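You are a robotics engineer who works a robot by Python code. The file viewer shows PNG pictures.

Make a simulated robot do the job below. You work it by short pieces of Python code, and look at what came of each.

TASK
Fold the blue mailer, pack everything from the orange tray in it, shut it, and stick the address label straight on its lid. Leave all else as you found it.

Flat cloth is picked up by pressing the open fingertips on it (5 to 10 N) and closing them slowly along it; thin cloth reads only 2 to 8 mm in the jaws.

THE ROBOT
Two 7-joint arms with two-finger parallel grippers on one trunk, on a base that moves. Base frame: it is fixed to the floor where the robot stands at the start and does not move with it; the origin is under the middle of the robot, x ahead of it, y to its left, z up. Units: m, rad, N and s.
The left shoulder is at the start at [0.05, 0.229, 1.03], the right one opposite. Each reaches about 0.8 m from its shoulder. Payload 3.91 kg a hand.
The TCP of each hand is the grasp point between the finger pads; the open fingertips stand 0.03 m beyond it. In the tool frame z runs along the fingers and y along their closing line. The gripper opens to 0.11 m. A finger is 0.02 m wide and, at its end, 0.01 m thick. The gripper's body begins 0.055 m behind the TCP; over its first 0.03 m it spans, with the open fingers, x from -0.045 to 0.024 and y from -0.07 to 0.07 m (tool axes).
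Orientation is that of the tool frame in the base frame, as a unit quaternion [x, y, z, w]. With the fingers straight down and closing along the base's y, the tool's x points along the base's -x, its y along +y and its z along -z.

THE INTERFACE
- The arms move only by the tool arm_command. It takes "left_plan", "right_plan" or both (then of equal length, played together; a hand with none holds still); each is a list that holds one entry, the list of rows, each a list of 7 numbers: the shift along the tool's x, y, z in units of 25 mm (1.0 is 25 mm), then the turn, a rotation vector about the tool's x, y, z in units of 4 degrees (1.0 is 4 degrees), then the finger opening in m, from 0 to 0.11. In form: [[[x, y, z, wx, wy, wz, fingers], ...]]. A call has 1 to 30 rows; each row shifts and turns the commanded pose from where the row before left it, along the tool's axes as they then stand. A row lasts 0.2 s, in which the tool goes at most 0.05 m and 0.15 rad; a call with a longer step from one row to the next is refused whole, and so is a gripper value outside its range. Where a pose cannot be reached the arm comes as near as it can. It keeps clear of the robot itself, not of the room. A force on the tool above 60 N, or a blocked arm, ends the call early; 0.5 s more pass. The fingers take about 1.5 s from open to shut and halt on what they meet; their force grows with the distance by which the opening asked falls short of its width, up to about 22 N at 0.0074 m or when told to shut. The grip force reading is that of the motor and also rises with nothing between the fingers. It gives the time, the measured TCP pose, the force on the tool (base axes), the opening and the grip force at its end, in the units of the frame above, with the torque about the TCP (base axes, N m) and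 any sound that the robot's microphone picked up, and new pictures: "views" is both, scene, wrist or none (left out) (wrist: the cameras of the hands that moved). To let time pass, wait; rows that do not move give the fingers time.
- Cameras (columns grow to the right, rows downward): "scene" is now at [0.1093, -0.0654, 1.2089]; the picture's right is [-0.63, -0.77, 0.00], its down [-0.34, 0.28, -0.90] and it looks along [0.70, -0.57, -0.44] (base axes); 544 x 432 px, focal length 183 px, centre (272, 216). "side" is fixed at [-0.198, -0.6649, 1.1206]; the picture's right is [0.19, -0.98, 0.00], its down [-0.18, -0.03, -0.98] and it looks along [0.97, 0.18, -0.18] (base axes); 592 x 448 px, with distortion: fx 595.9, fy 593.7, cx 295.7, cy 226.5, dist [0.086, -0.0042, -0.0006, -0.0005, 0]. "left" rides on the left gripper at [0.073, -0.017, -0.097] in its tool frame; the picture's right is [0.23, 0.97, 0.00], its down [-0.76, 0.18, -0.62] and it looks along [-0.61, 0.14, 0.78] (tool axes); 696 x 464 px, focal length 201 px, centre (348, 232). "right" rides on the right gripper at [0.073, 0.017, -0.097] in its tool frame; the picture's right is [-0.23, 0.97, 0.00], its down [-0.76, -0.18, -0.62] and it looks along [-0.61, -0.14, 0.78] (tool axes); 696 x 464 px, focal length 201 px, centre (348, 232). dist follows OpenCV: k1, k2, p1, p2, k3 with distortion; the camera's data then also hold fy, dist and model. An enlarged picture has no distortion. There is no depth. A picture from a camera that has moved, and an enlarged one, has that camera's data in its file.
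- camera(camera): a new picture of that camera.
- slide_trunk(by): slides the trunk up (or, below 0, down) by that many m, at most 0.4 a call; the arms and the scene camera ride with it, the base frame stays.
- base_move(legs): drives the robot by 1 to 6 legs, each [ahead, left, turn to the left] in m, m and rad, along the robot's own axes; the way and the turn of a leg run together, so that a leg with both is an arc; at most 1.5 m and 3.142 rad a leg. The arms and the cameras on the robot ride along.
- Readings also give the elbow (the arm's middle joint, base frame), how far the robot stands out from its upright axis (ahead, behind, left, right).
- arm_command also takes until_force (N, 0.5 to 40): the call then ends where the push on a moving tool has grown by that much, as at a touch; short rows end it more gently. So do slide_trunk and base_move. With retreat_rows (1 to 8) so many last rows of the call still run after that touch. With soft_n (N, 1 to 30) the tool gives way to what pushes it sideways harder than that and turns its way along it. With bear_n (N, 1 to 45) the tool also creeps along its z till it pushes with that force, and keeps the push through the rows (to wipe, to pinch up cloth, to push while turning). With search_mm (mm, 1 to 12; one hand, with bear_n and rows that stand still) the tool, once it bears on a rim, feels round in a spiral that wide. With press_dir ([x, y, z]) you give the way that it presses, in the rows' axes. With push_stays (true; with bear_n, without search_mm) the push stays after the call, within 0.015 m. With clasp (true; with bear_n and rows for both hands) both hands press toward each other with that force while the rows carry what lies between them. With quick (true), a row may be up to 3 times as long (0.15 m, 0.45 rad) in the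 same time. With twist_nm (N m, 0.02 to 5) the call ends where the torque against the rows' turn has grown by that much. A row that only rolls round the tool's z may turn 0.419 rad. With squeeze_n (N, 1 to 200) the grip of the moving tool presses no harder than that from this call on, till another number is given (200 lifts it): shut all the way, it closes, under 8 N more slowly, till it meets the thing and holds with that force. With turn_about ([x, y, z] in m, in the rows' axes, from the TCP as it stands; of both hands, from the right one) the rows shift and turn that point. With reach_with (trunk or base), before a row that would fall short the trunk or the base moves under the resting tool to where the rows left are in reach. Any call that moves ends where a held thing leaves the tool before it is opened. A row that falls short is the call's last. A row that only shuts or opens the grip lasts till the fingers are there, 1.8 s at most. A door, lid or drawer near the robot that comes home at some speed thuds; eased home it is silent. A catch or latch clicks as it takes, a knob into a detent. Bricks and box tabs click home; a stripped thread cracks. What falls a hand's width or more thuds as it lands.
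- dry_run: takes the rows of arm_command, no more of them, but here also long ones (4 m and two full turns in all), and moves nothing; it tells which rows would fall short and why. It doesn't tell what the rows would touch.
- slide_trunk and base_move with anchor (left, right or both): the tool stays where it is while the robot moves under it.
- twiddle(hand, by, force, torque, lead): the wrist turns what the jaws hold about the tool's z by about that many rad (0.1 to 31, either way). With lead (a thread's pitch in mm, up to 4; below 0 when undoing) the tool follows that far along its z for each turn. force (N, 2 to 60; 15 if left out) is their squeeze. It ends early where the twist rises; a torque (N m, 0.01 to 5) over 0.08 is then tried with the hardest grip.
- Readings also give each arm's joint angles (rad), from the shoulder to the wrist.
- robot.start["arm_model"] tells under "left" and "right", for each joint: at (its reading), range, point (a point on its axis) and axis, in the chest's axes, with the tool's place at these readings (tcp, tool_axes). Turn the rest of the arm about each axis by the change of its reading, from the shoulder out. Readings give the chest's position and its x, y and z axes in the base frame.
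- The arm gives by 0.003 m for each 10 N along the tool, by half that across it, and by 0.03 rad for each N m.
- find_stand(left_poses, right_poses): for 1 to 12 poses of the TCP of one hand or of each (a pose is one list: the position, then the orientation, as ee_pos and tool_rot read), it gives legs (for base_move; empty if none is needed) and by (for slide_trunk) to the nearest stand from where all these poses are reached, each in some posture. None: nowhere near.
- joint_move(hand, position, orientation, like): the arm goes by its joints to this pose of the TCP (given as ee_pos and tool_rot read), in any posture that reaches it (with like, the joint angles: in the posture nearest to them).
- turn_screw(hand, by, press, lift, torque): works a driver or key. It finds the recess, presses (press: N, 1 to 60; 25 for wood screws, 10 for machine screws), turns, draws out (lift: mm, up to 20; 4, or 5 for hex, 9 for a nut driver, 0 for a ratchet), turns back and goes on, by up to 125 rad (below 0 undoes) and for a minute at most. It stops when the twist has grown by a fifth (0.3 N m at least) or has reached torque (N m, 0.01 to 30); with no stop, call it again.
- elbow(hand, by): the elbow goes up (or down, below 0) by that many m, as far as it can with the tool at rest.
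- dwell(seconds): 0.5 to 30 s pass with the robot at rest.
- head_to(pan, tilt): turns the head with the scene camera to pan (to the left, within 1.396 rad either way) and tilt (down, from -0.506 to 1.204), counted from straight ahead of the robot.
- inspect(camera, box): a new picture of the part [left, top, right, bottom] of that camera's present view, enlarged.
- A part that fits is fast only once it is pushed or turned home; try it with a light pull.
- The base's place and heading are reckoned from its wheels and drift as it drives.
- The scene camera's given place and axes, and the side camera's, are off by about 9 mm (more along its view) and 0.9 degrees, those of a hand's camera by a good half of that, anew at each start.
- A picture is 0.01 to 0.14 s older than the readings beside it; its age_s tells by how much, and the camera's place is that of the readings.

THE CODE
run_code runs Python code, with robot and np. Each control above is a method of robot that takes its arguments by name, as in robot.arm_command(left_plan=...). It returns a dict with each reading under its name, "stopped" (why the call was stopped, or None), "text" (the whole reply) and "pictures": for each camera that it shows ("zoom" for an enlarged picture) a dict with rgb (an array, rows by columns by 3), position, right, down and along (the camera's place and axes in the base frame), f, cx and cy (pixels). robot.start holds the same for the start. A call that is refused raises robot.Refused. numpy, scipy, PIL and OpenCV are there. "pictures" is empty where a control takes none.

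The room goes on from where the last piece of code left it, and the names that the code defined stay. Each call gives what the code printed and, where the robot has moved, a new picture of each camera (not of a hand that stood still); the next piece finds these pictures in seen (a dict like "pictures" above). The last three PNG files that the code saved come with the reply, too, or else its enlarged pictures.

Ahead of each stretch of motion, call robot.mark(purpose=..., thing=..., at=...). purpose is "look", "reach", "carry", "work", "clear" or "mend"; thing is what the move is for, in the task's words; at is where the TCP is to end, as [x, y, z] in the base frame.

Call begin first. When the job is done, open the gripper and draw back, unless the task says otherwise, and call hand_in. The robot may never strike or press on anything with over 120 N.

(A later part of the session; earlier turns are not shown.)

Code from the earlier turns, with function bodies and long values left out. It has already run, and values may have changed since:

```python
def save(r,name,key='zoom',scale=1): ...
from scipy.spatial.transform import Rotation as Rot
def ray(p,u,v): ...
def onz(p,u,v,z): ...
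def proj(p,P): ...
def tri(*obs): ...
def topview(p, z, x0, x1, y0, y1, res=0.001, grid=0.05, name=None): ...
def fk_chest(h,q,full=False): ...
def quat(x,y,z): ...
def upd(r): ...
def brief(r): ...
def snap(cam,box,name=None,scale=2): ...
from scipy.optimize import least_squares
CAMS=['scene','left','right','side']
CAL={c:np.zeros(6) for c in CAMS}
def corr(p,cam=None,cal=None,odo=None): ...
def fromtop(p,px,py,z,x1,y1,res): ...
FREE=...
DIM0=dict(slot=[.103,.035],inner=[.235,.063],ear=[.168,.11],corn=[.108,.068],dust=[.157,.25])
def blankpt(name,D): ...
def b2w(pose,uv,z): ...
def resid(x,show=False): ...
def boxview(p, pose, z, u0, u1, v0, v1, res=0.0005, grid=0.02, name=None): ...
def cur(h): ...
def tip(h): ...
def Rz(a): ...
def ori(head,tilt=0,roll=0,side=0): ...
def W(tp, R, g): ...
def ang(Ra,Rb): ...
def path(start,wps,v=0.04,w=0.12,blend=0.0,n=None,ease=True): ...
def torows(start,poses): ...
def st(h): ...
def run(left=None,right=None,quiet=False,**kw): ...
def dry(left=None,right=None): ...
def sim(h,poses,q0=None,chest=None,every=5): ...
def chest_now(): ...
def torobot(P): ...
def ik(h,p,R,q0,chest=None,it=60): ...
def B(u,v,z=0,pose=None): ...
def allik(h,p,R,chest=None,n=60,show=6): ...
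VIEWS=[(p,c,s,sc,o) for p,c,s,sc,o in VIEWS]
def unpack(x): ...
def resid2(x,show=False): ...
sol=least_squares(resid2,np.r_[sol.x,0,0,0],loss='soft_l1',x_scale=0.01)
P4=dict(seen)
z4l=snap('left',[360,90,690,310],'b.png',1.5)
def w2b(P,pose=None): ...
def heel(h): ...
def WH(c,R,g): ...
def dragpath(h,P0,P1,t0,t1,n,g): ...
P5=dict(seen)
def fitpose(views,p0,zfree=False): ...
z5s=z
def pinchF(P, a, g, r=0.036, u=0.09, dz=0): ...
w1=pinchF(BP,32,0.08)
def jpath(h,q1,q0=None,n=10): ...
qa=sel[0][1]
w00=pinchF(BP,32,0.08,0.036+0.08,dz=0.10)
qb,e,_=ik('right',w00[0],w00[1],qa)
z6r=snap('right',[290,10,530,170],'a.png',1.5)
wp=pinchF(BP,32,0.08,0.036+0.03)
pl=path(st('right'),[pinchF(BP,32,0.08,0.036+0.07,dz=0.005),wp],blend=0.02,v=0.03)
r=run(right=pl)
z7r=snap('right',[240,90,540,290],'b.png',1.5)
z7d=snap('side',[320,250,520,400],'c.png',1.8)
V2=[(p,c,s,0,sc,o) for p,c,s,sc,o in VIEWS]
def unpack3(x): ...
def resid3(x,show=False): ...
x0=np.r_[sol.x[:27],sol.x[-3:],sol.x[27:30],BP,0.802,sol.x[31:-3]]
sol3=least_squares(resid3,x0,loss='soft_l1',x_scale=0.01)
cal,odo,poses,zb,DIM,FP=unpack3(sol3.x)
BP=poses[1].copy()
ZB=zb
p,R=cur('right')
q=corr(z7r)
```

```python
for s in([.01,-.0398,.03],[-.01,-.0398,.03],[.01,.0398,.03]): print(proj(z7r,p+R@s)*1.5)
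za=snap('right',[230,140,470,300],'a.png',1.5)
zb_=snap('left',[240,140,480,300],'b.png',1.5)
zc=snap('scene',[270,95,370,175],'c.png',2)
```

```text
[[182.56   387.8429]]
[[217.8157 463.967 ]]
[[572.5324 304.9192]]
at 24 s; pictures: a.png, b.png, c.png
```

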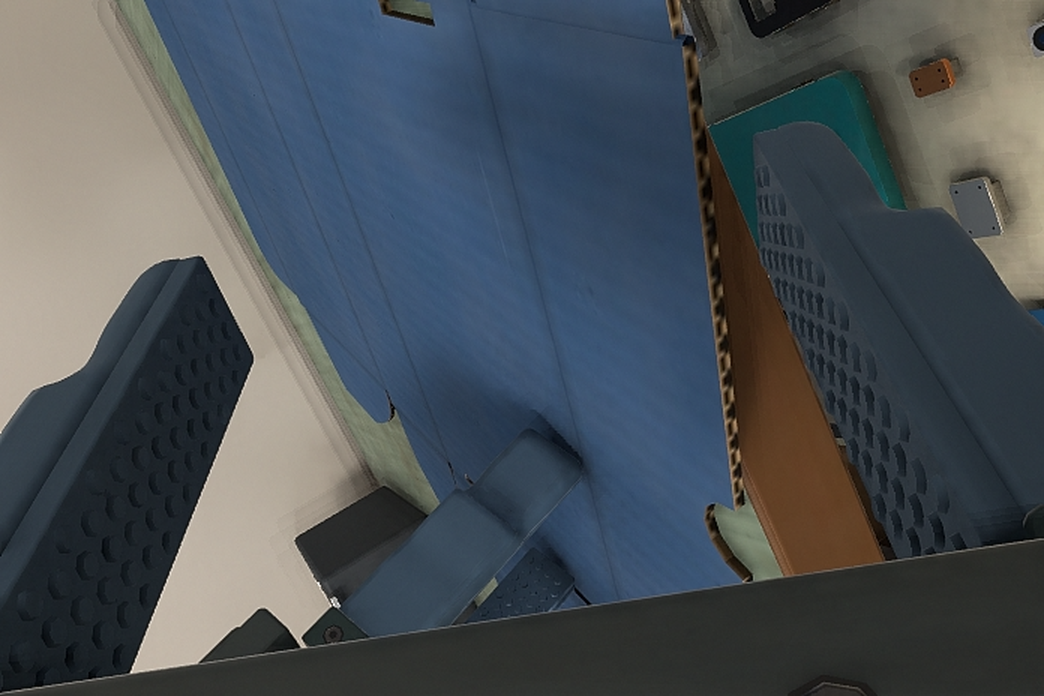

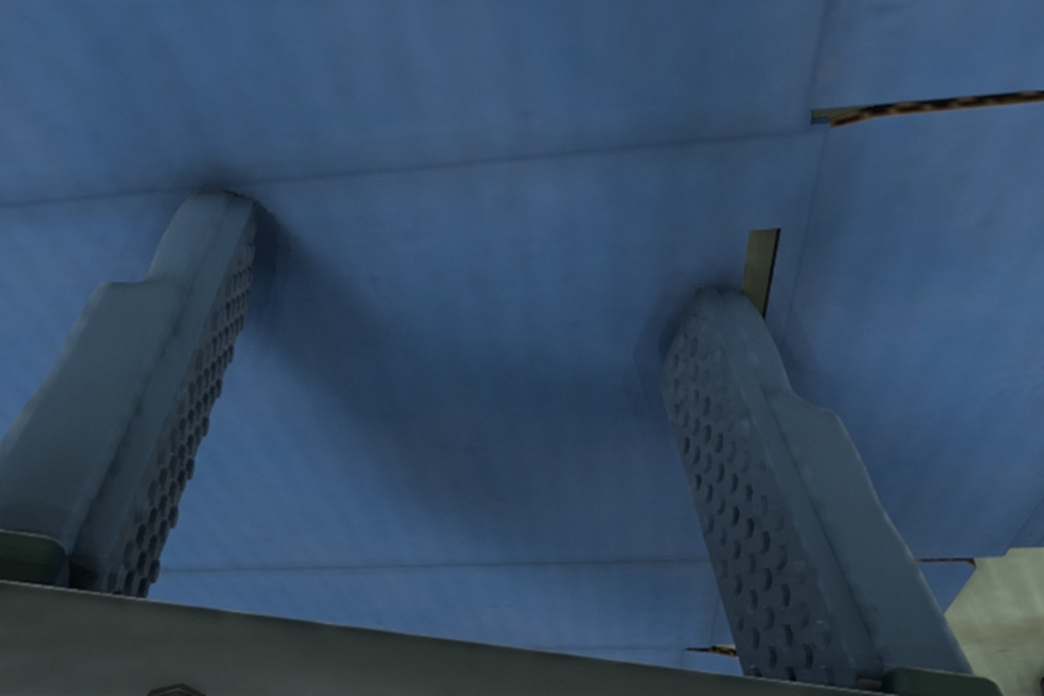

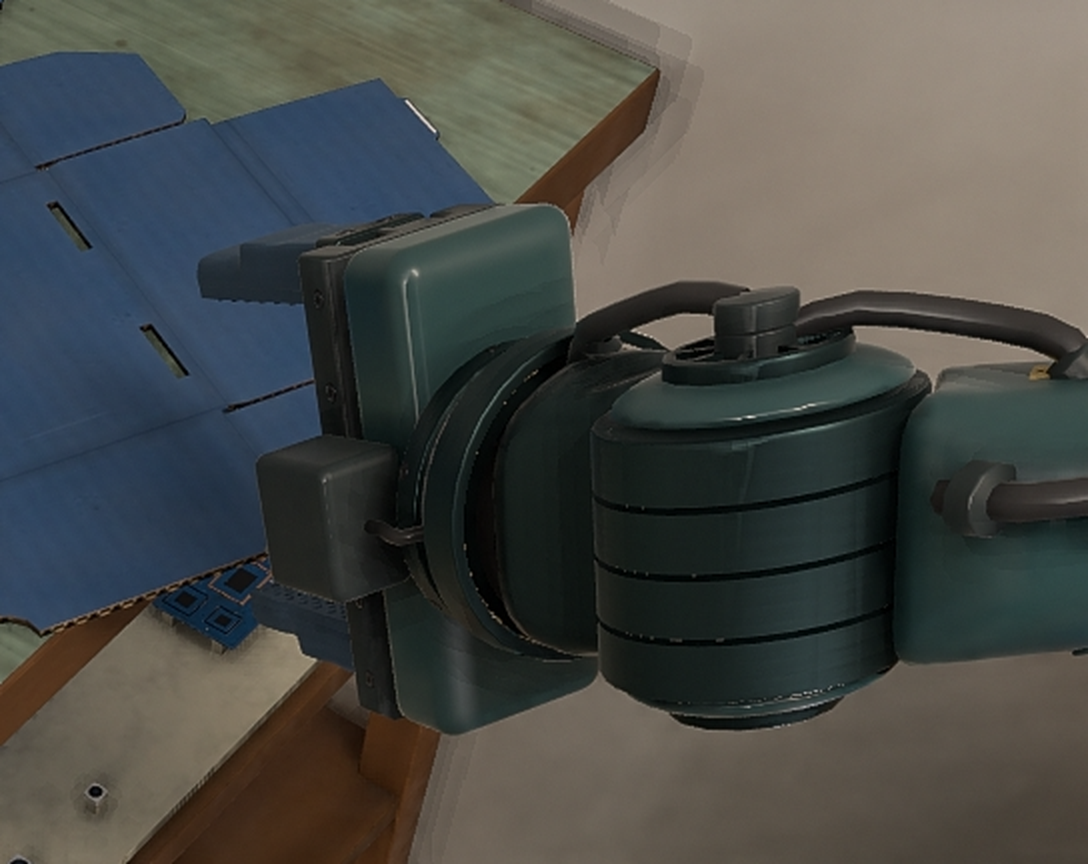

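```python
FING=[(za,'right',cur('right'),0.0398,1.5,{(1,-1):(203,257),(-1,-1):(253,360),(1,1):(754,135)}),
      (zb_,'left',cur('left'),0.0354,1.5,{(1,-1):(252,200),(1,1):(700,289),(-1,1):(660,370)})]
def resid4(x,show=False):
    cal=unpack3(x)[0]; out=list(resid3(x[:-3],show)); wx,wz,dg=x[-3:]
    for p,cam,(T,R),g,sc,ob in FING:
        q=corr(p,cam,cal); e=[]
        for (a,b),uv in ob.items(): e+=list((proj(q,T+R@[a*wx,b*(g+dg),wz])[0]-np.array(uv)/sc)/2.0)
        if show: print(cam,np.round(e,1))
        out+=e
    return np.r_[out,(wx-.01)/.001,(wz-.03)/.001,dg/.001]
sol4=least_squares(resid4,np.r_[sol3.x,.01,.03,0],loss='soft_l1',x_scale=0.01); resid4(sol4.x,True)
cal,odo,poses,zb,DIM4,FP4=unpack3(sol4.x); print(cal,odo,poses,zb,DIM4,sol4.x[-3:],sep='\n')
```

```text
scene 1 0 1.5 0.46
left 1 0 2.4 0.59
scene 0 0 1.8 0.54
left 0 0 1.1 0.73
side 0 0 1.8 0.61
scene 0 0 4.3 1.1
scene 1 0 0.8 0.41
side 0 0 1.6 0.71
left 1 0 2.1 0.78
scene 1 0 0.6 0.15
scene 0 0 0.6 0.24
scene 2 0 1.5 0.42
left 2 0 3.4 0.81
left 2 0 1.4 0.68
left 2 0 1.6 0.64
left 2 1 1.8 0.67
scene 2 1 2.2 0.55
right 2 1 2.6 0.9
right 2 1 1.4 0.61
side 0 1 1.5 0.98
right [-0.3 -0.3 -0.2 -1.7  0.8  0.8]
left [ 0.4 -0.3 -0.6 -1.  -0.5  1.1]
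{'scene': array([ 0.0086,  0.0061, -0.0074,  0.0006, -0.0028, -0.0044]), 'left': array([-0.0008, -0.0041,  0.0005, -0.0091,  0.0038,  0.0134]), 'right': array([ 0.0053,  0.0013,  0.0135,  0.0016,  0.0028, -0.0027]), 'side': array([-0.003 ,  0.0056,  0.004 , -0.0071, -0.0136,  0.0004])}
{0: array([-0.0061,  0.0001, -0.0136]), 1: array([-0.0048,  0.0013,  0.0001]), 2: array([0., 0., 0.])}
[array([ 0.7783, -0.6387, -0.4241]), array([ 0.7206, -0.6118, -0.4638])]
0.8019486195970764
{'slot': array([0.1022, 0.0352]), 'inner': array([0.2392, 0.0606]), 'ear': array([0.1672, 0.1123]), 'corn': array([0.1062, 0.0686]), 'dust': array([0.1513, 0.2349])}
[0.0093 0.0285 0.001 ]
at 24 s; pictures: none, as the robot has not moved
```

```python
CAL.update({k:v.copy() for k,v in cal.items()}); BP=poses[1].copy(); ZB=zb; ODO0=odo[0].copy(); DIM=DIM4; FP=FP4
w1=pinchF(BP,32,0.08,0.033)
robot.mark(purpose='reach',thing='front wall of the blue mailer',at=list(w1[0]))
pl=path(st('right'),[w1],v=0.012,n=4)
pl+=[(w1[0],w1[1],0.0)]
r=run(right=pl)
z=snap('right',[200,60,500,260],'a.png',1.5)
```

```text
t=26.5 stopped=None
 l p=[0.7016, -0.5388, 0.8342] tip=[ 0.7071 -0.5449  0.8053] z=[ 0.18 -0.2  -0.96] F=[4.6, -1.1, 9.2] T=[-0.12, -0.03, 0.14] w=0.0705 g=0.0 el=[0.7401, -0.2221, 1.098]
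 r p=[0.5716, -0.6391, 0.8351] tip=[ 0.5944 -0.6505  0.8193] z=[ 0.76 -0.38 -0.53] F=[-1.0, -2.3, 2.4] T=[-0.31, -0.28, 0.03] w=0.0029 g=22.2 el=[0.1597, -0.6149, 1.0618]
 left_still pressing with: 9
 right joints allow a turn about the tool's z of: [4.887, -3.84]
 stops so far: 1
   right rows 5 err [-0.0001 -0.0012  0.0013] 0.014
at 27 s; pictures: scene, right, side, a.png
```

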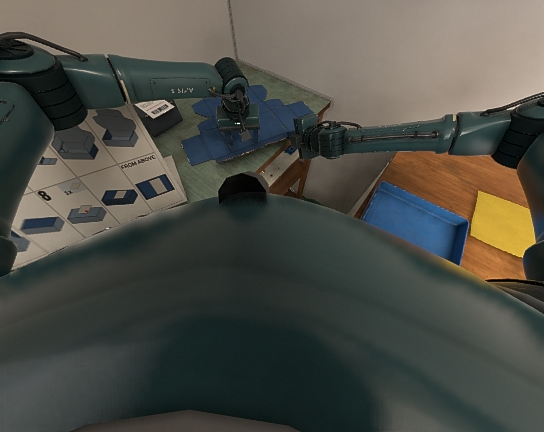

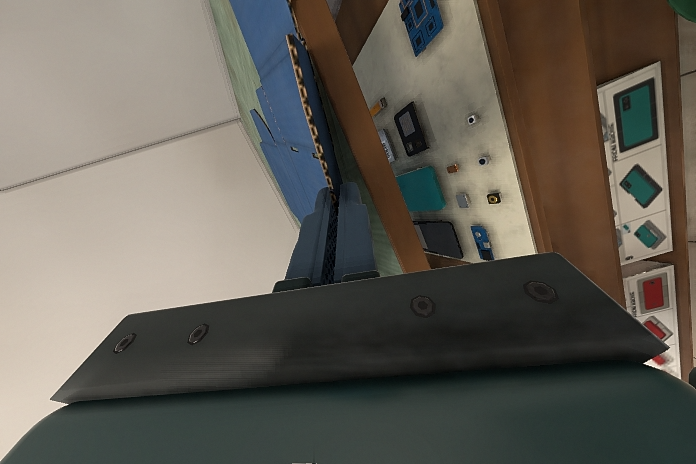

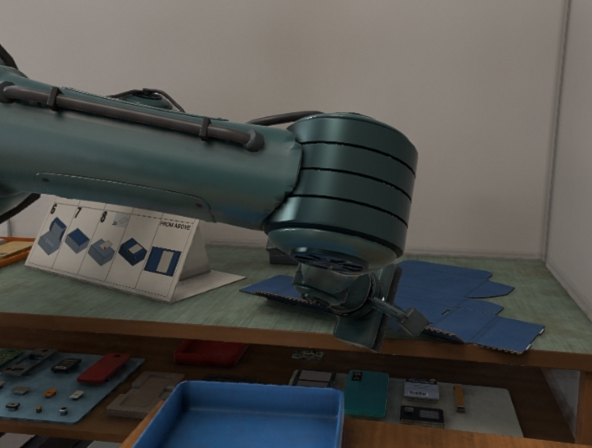

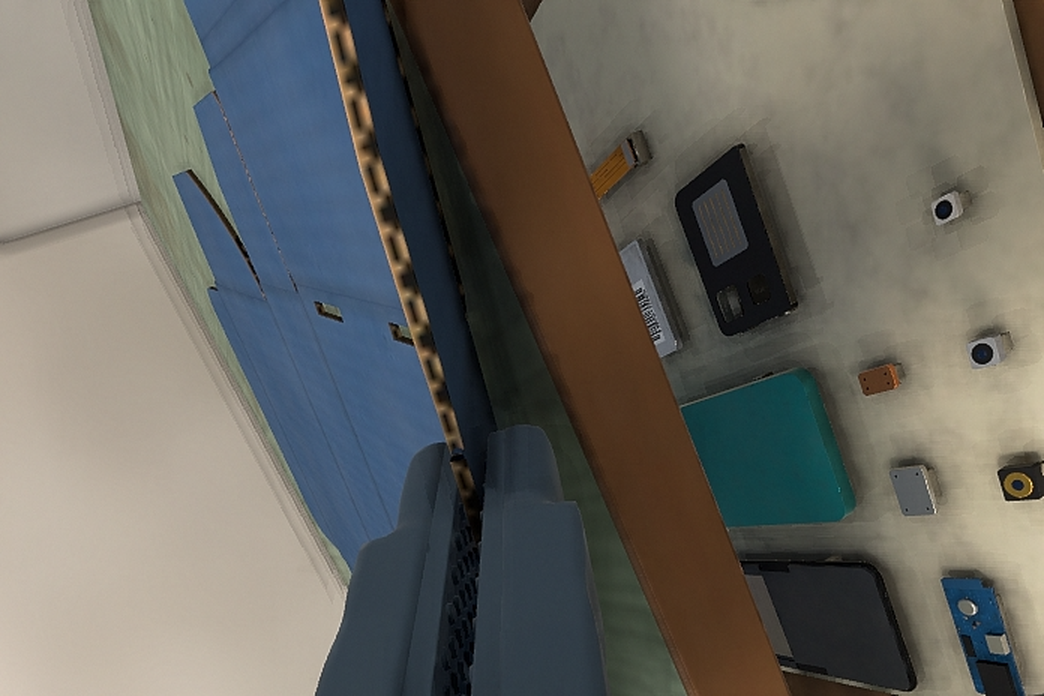

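```python
z8r=z
z8s=snap('scene',[175,65,335,192],'a.png')
z8l=snap('left',[0,0,696,464],'b.png',1.5)
p,R=cur('right'); o,d=ray(corr(z8r),458/1.5,457/1.5); o=R.T@(o-p); d=R.T@d
print('ear crease top in tool', o+d*(0.016-o[0])/d[0])
```

```text
ear crease top in tool [ 0.016  -0.0014  0.0074]
at 27 s; pictures: a.png, b.png
```

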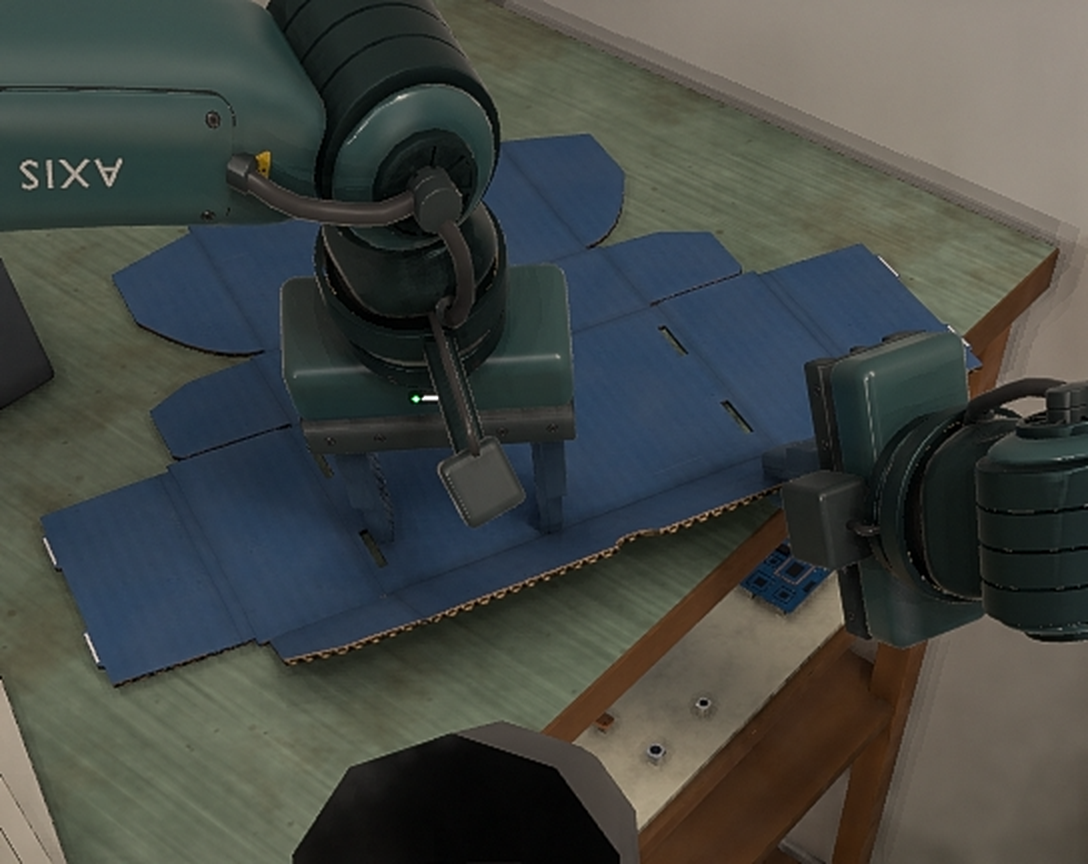

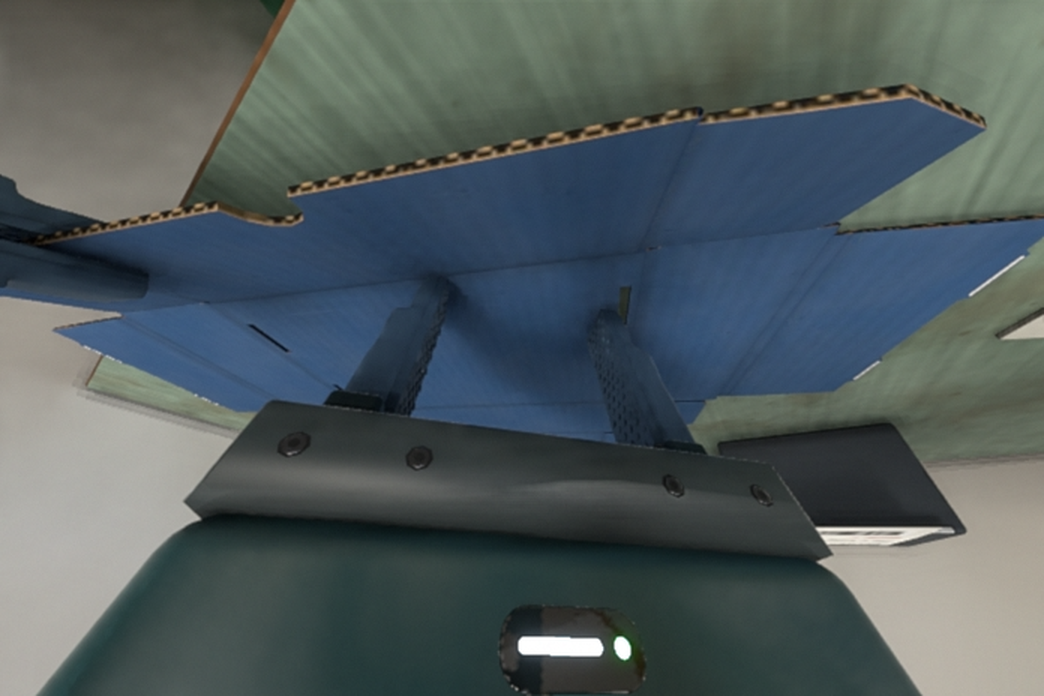

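```python
BP=fitpose([(z8s,'scene',2,dict(slotRF=(738,416),slotRB=(673,340),innerRB=(861,244),innerLF=(115,682),innerLB=(40,519),earRB=(709,233),slotLF=(373,547),cornRB=(650,304),cornLB=(291,425),dustL=(112,276),dustR=(588,134))),
 (z8l,'left',1.5,dict(slotRF=(270,338),innerRF=(53,329),cornLF=(648,249)))],BP)
p,R=cur('right')
cr=B(0.09,-0.068,-0.0015); print('crease in tool',R.T@(cr-p),R.T@(B(-0.1,-0.068,-0.0015)-p), 'tip',w2b(tip('right')))
```

```text
fit [ 0.7254 -0.6104 -0.4262] -24.4 res [-0.4  1.3  0.3  1.2  0.7  1.2 -1.1  1.6  0.9  0.3  0.4  0.4 -0.3  1.2  0.9  1.1 -0.2  0.5  0.5  0.5  1.7  0.9  3.   1.2  2.   1.4 -3.   1.4]
crease in tool [-0.002  -0.0022  0.0693] [-0.1919 -0.0009  0.0632] tip [ 0.0907 -0.1026  0.0174]
at 27 s; pictures: none, as the robot has not moved
```

```python
def boxT(P):
    c,s=np.cos(P[2]),np.sin(P[2]); T=np.eye(4); T[:3,:3]=np.array([[s,-c,0],[c,s,0],[0,0,1]]).T; T[:3,3]=[P[0],P[1],ZB]; return T
def hinge(pt,ax,deg):
    T=np.eye(4); R=Rot.from_rotvec(np.array(ax,float)*np.radians(deg)).as_matrix(); T[:3,:3]=R; T[:3,3]=np.array(pt)-R@pt; return T
def toT(p,R):
    T=np.eye(4); T[:3,:3]=R; T[:3,3]=p; return T
def frT(T,g): return (T[:3,3].copy(),T[:3,:3].copy(),g)
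def frontT(P,a): return boxT(P)@hinge([0,-0.068,-0.0005],[-1,0,0],a)
GF=np.linalg.inv(frontT(BP,32))@toT(*cur('right'))
PA=np.array([0.655,-0.53,-np.pi/2])
n=20; pr=[];pl=[]
sm=lambda t:t*t*(3-2*t)
hl=w2b(heel('left')); hh0=np.degrees(np.arctan2(-cur('left')[1][1,0],-cur('left')[1][0,0]))
up=path(st('left'),[WH(B(hl[0],hl[1]+0.015,0.10),cur('left')[1],0.07)],v=0.035)
print(hl,hh0,len(up))
for i in range(1,n+1):
    t=i/n; s=sm(t); P=BP+(PA-BP)*np.array([sm(min(1,t*1.2)),sm(min(1,t*1.15)),s]); a=32+58*(1-(1-t)**2)
    pr.append(frT(frontT(P,a)@GF,0.0))
    pl.append(WH(B(hl[0]+(-0.065-hl[0])*s,hl[1]+0.015+(-0.01-hl[1]-0.015)*s,0.10,P),ori(hh0+(-90-hh0)*s,15+8*s),0.07))
    if i%4==0: print(i,'corners',B(-0.244,-0.06,0,P)[:2],B(-0.244,0.06,0,P)[:2],B(0.09,0.319,0,P)[:2],B(0.152,0.237,0,P)[:2])
pl=up+pl; pr=[st('right')[:2]+(0.0,)]*len(up)+pr
sim('left',pl,every=6); sim('right',pr,every=6); dry(left=pl,right=pr)
```

```text
[-0.0559 -0.0526  0.0007] -47.373943533923736 4
4 corners [ 0.7904 -0.3598] [ 0.893  -0.4221] [ 0.9412 -0.842 ] [ 0.839  -0.8524]
8 corners [ 0.8317 -0.3659] [ 0.9127 -0.4544] [ 0.8414 -0.871 ] [ 0.7403 -0.8524]
12 corners [ 0.8694 -0.3975] [ 0.9164 -0.5079] [ 0.7107 -0.8771] [ 0.6216 -0.826 ]
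16 corners [ 0.8905 -0.4429] [ 0.9047 -0.5621] [ 0.6038 -0.8589] [ 0.5325 -0.7848]
20 corners [ 0.899 -0.47 ] [ 0.899 -0.59 ] [ 0.565 -0.849] [ 0.503 -0.767]
0 e0.000 [ 1.56  0.33 -1.82  1.31 -1.77  1.2  -2.  ] el [ 0.74 -0.22  1.1 ] wr [ 0.67 -0.5   1.03]
6 e0.000 [ 1.68  0.37 -1.74  1.32 -1.67  1.33 -2.12] el [ 0.75 -0.21  1.14] wr [ 0.68 -0.5   1.12]
12 e0.000 [ 1.68  0.52 -1.73  1.52 -1.7   1.24 -2.33] el [ 0.77 -0.17  1.14] wr [ 0.69 -0.46  1.11]
18 e0.000 [ 1.66  0.6  -1.71  1.57 -1.67  1.14 -2.67] el [ 0.78 -0.15  1.13] wr [ 0.71 -0.44  1.11]
23 e0.000 [ 1.65  0.59 -1.7   1.52 -1.62  1.11 -2.84] el [ 0.78 -0.15  1.13] wr [ 0.72 -0.44  1.11]
0 e0.000 [ 1.4   0.61 -1.92  1.7   0.16 -0.64 -0.05] el [ 0.16 -0.61  1.06] wr [ 0.43 -0.57  0.94]
6 e0.000 [ 1.62  0.49 -2.03  1.68  0.77 -0.75 -0.3 ] el [ 0.2  -0.61  1.12] wr [ 0.47 -0.56  0.99]
12 e0.000 [ 1.65  0.3  -1.88  1.63  1.31 -1.25 -0.15] el [ 0.25 -0.59  1.13] wr [ 0.53 -0.5   1.05]
18 e0.000 [ 1.6   0.18 -1.77  1.57  1.54 -1.43  0.31] el [ 0.29 -0.58  1.12] wr [ 0.56 -0.46  1.06]
23 e0.000 [ 1.57  0.15 -1.74  1.52  1.59 -1.43  0.46] el [ 0.3  -0.57  1.11] wr [ 0.57 -0.46  1.06]
every row is in reach
at 27 s; pictures: scene, side
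```

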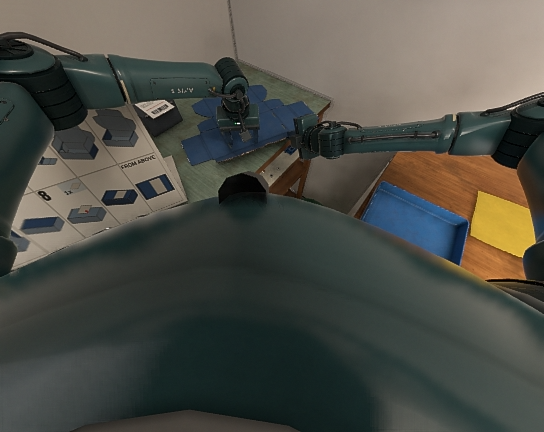

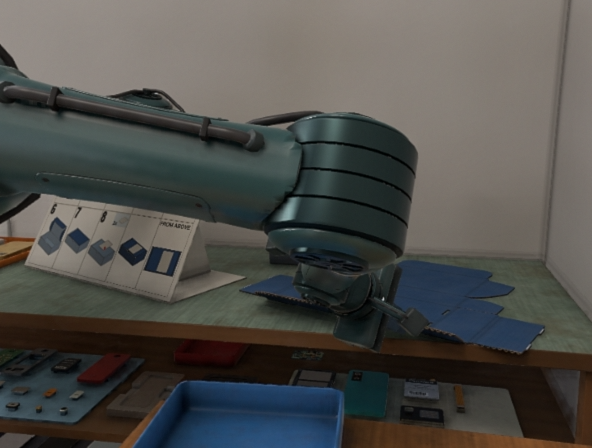

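```python
pr=[];pl=[]
for i in range(1,n+1):
    t=i/n; s=sm(t); P=BP+(PA-BP)*np.array([sm(min(1,t*1.25)),sm(t)**1.5,s]); a=32+58*(1-(1-t)**2)
    pr.append(frT(frontT(P,a)@GF,0.0))
    pl.append(WH(B(hl[0]+(-0.065-hl[0])*s,hl[1]+0.015+(-0.01-hl[1]-0.015)*s,0.10,P),ori(hh0+(-90-hh0)*s,15+8*s),0.07))
    if i%3==0: print(i,'corners',B(-0.244,-0.06,0,P)[:2],B(0.09,0.319,0,P)[:2])
pl=up+pl; pr=[st('right')[:2]+(0.0,)]*len(up)+pr
robot.mark(purpose='work',thing='front wall of the blue mailer: fold it up and swing the blank to the edge',at=list(pr[-1][0]))
r=run(left=pl+[pl[-1]]*2,right=pr+[pr[-1]]*2)
```

```text
3 corners [ 0.7822 -0.366 ] [ 0.9567 -0.8401]
6 corners [ 0.8084 -0.3742] [ 0.8963 -0.8716]
9 corners [ 0.84   -0.3914] [ 0.8074 -0.8955]
12 corners [ 0.8669 -0.4176] [ 0.7083 -0.8972]
15 corners [ 0.8852 -0.4456] [ 0.624 -0.878]
18 corners [ 0.897  -0.4656] [ 0.5753 -0.8551]
t=31.8 stopped=None
 l p=[0.7182, -0.5175, 0.9288] tip=[ 0.7178 -0.529   0.9011] z=[-0.01 -0.38 -0.92] F=[-0.3, -0.4, -0.9] T=[0.01, 0.01, -0.02] w=0.0709 g=0.1 el=[0.7825, -0.1505, 1.1253]
 r p=[0.5664, -0.4597, 0.8705] tip=[ 0.5654 -0.4596  0.8405] z=[-0.03  0.   -1.  ] F=[0.6, -0.1, 1.1] T=[-0.25, 0.0, 0.03] w=0.0028 g=22.2 el=[0.3071, -0.564, 1.1533]
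 left_mean force: [-0.71, 0.18, 0.34]
 right_mean force: [0.33, -0.4, 1.79]
 left joints allow a turn about the tool's z of: [0.0, -5.76]
 right joints allow a turn about the tool's z of: [2.967, -3.316]
 stops so far: 1
   left rows 26 err [-0.0018 -0.     -0.0047] 0.017
   right rows 26 err [ 0.0011 -0.001   0.0002] 0.009
at 32 s; pictures: scene, right, left, side
```

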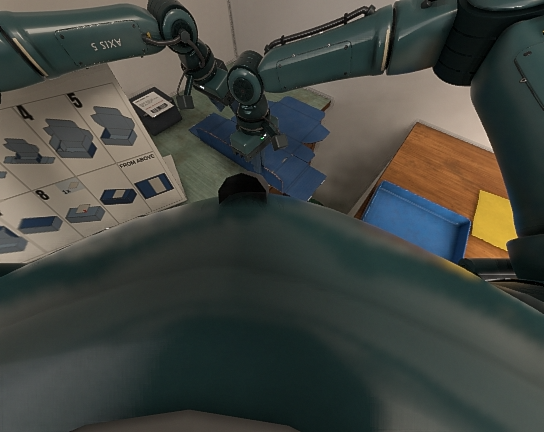

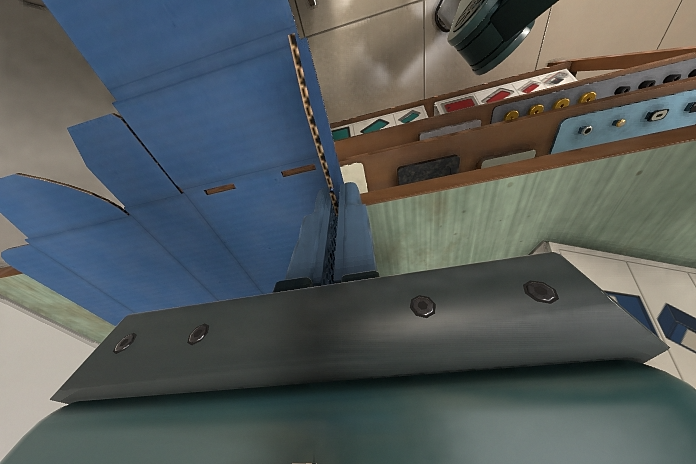

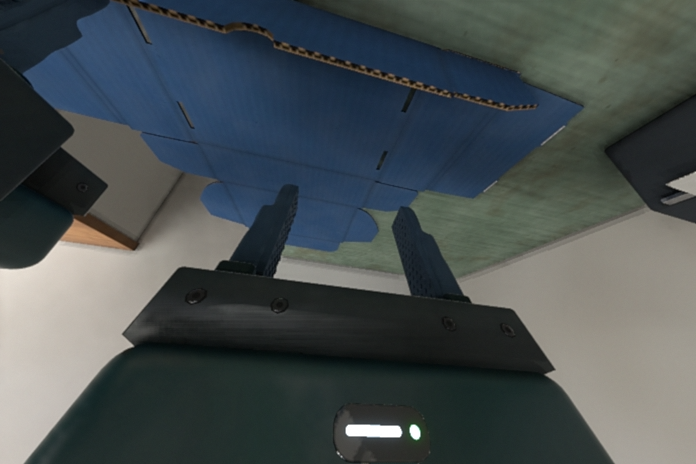

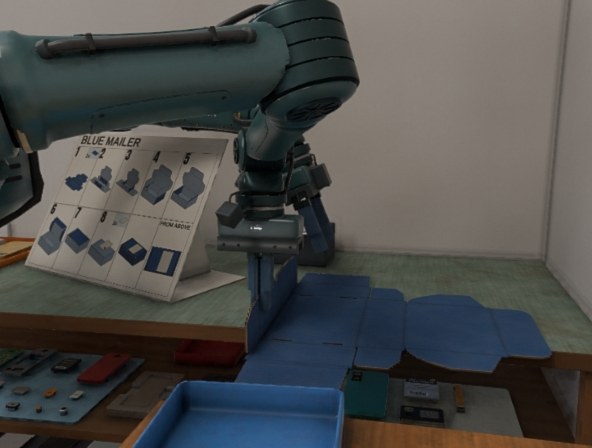

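```python
BP=PA.copy()
def creaseM(h,pt,ax,r):
    p,R=cur(h); F=np.array(r.get(h+'_mean force',r[h+'_force'])); T=np.array(r[h+'_torque'])
    return float((T+np.cross(p-pt,F))@ax)
def foldF(a0,a1,n,still=2):
    pr=[frT(frontT(BP,a0+(a1-a0)*sm(i/n))@GF,0.0) for i in range(1,n+1)]
    r=run(right=pr+[pr[-1]]*still,quiet=True)
    print(a1,r['stopped'],r.get('right_mean force'),r['right_torque'],'M',round(creaseM('right',B(0.09,-0.068),np.array([1,0,0]),r),3),r['right_gripper_width']); return r
robot.mark(purpose='work',thing='front wall of the blue mailer: set its crease',at=list(frT(frontT(BP,120)@GF,0)[0]))
foldF(90,120,6); z=snap('side',[200,220,400,370],'a.png',1.5)
foldF(120,104,4); z=snap('side',[200,220,400,370],'b.png',1.5)
```

```text
120 None [-0.26, 0.15, 1.38] [-0.12, 0.01, -0.01] M -0.172 0.0029
104 None [0.47, -0.11, 1.66] [-0.14, -0.09, 0.0] M -0.153 0.0029
at 35 s; pictures: scene, right, side, a.png, b.png
```

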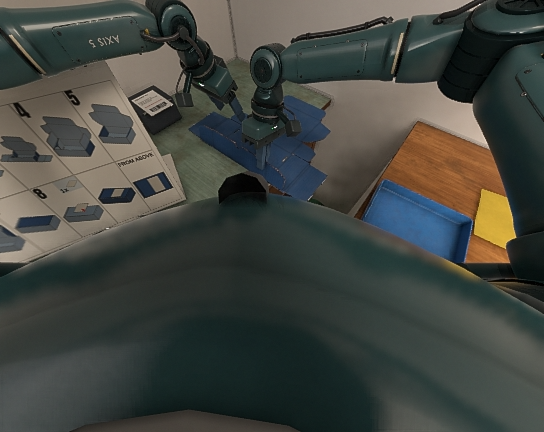

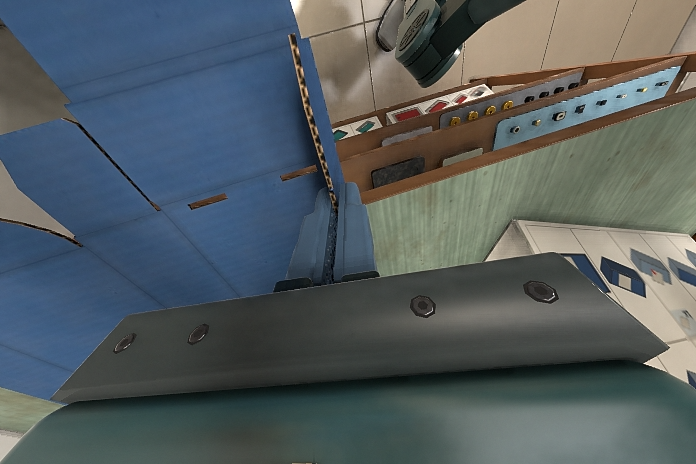

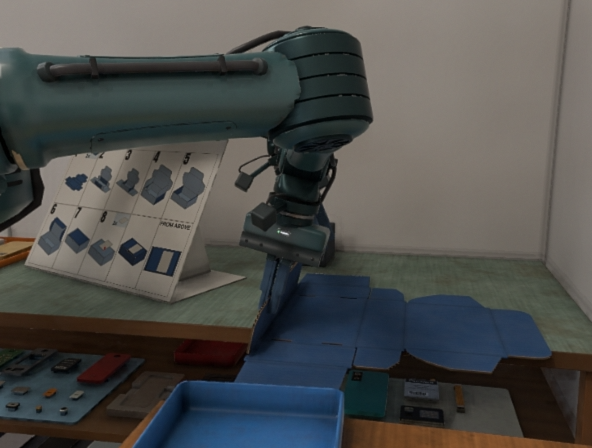

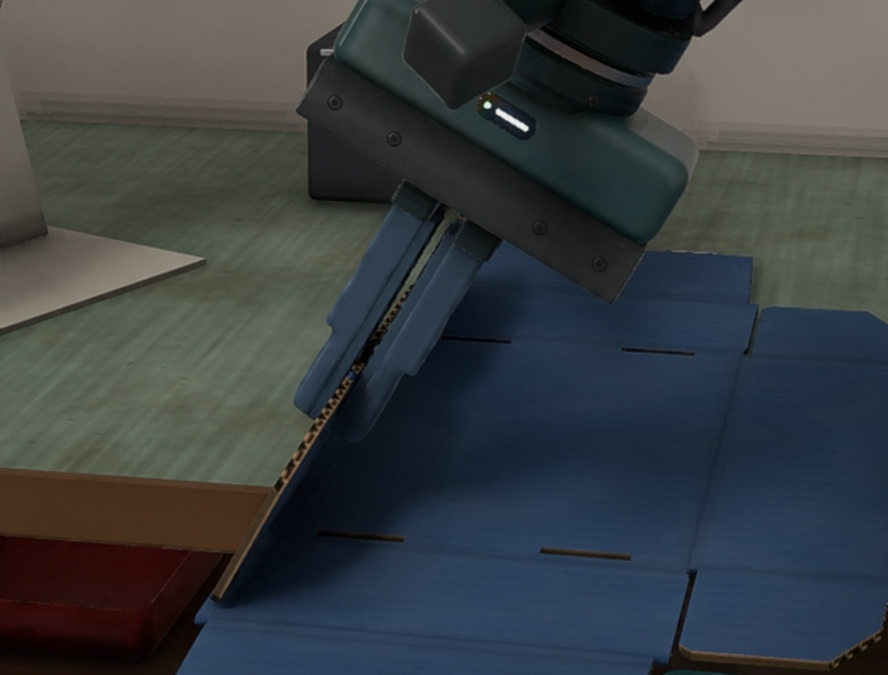

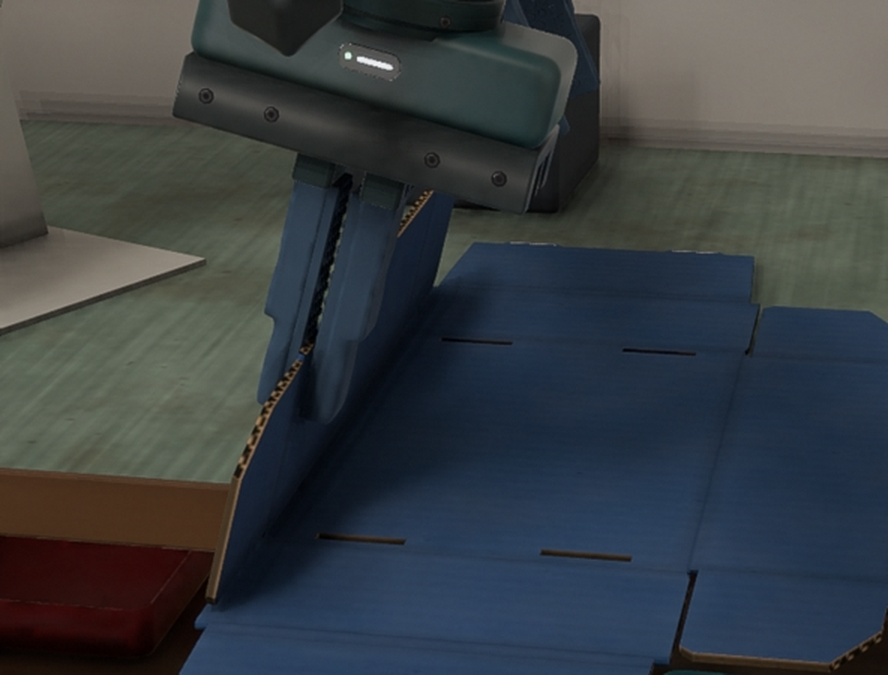

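```python
foldF(104,90,3)
p,R=cur('right'); r=run(right=[(p,R,0.035)]*2,quiet=True); print(r['right_force'],r['right_torque'],r['right_gripper_width'])
z=snap('side',[200,220,400,370],'a.png',1.5); z9d=z
```

```text
90 None [-1.17, 0.02, 4.64] [-0.05, -0.05, -0.04] M -0.038 0.0029
[0.9, 0.2, 0.6] [0.01, 0.0, -0.01] 0.0347
at 37 s; pictures: scene, right, side, a.png
```

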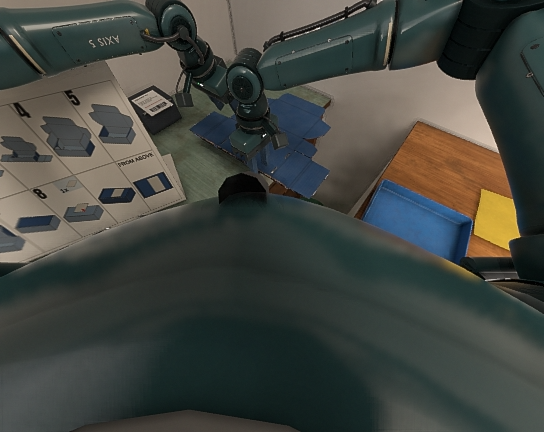

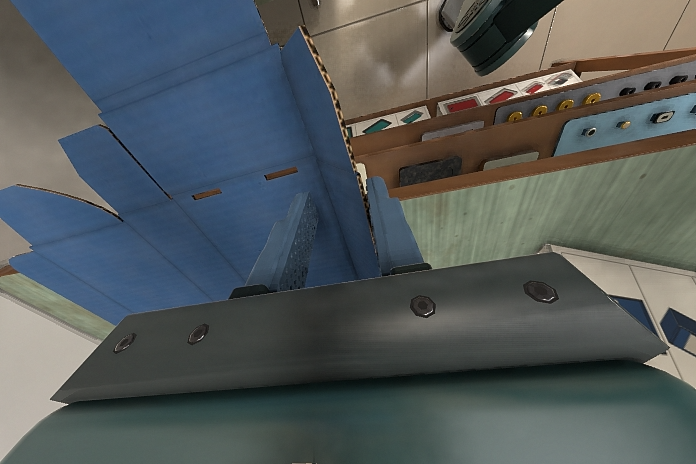

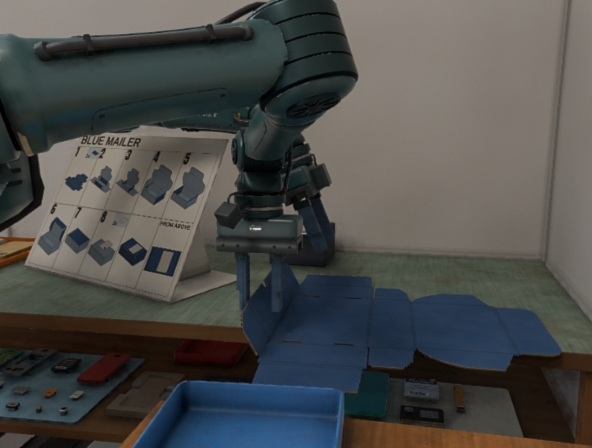

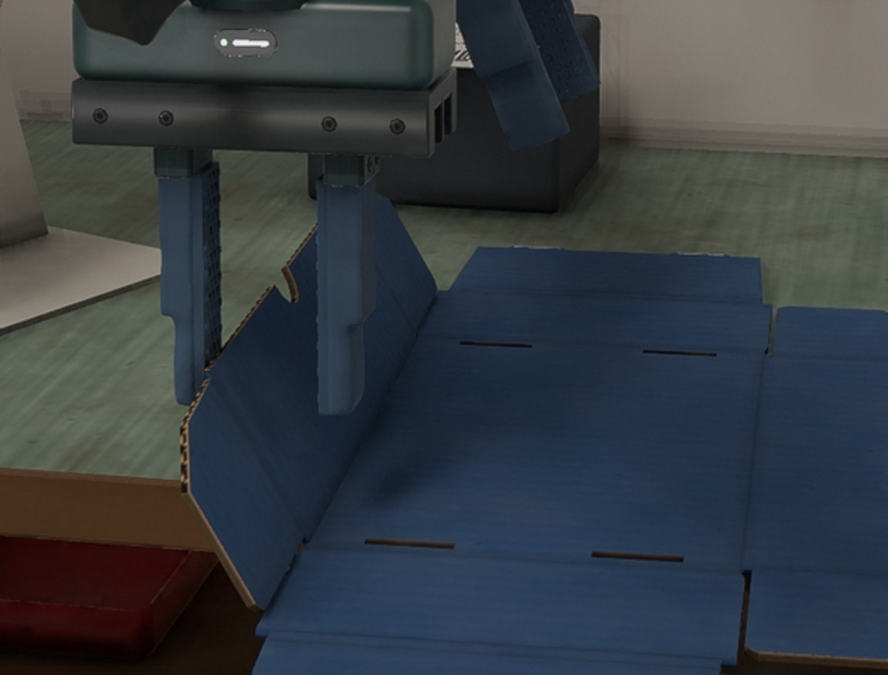

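```python
z9r=snap('right',[0,0,480,320],'a.png',1.5)
z9l=snap('left',[60,0,620,300],'b.png',1.5)
z9s=snap('scene',[180,80,340,207],'c.png',2)
```

```text
at 37 s; pictures: a.png, b.png, c.png
```

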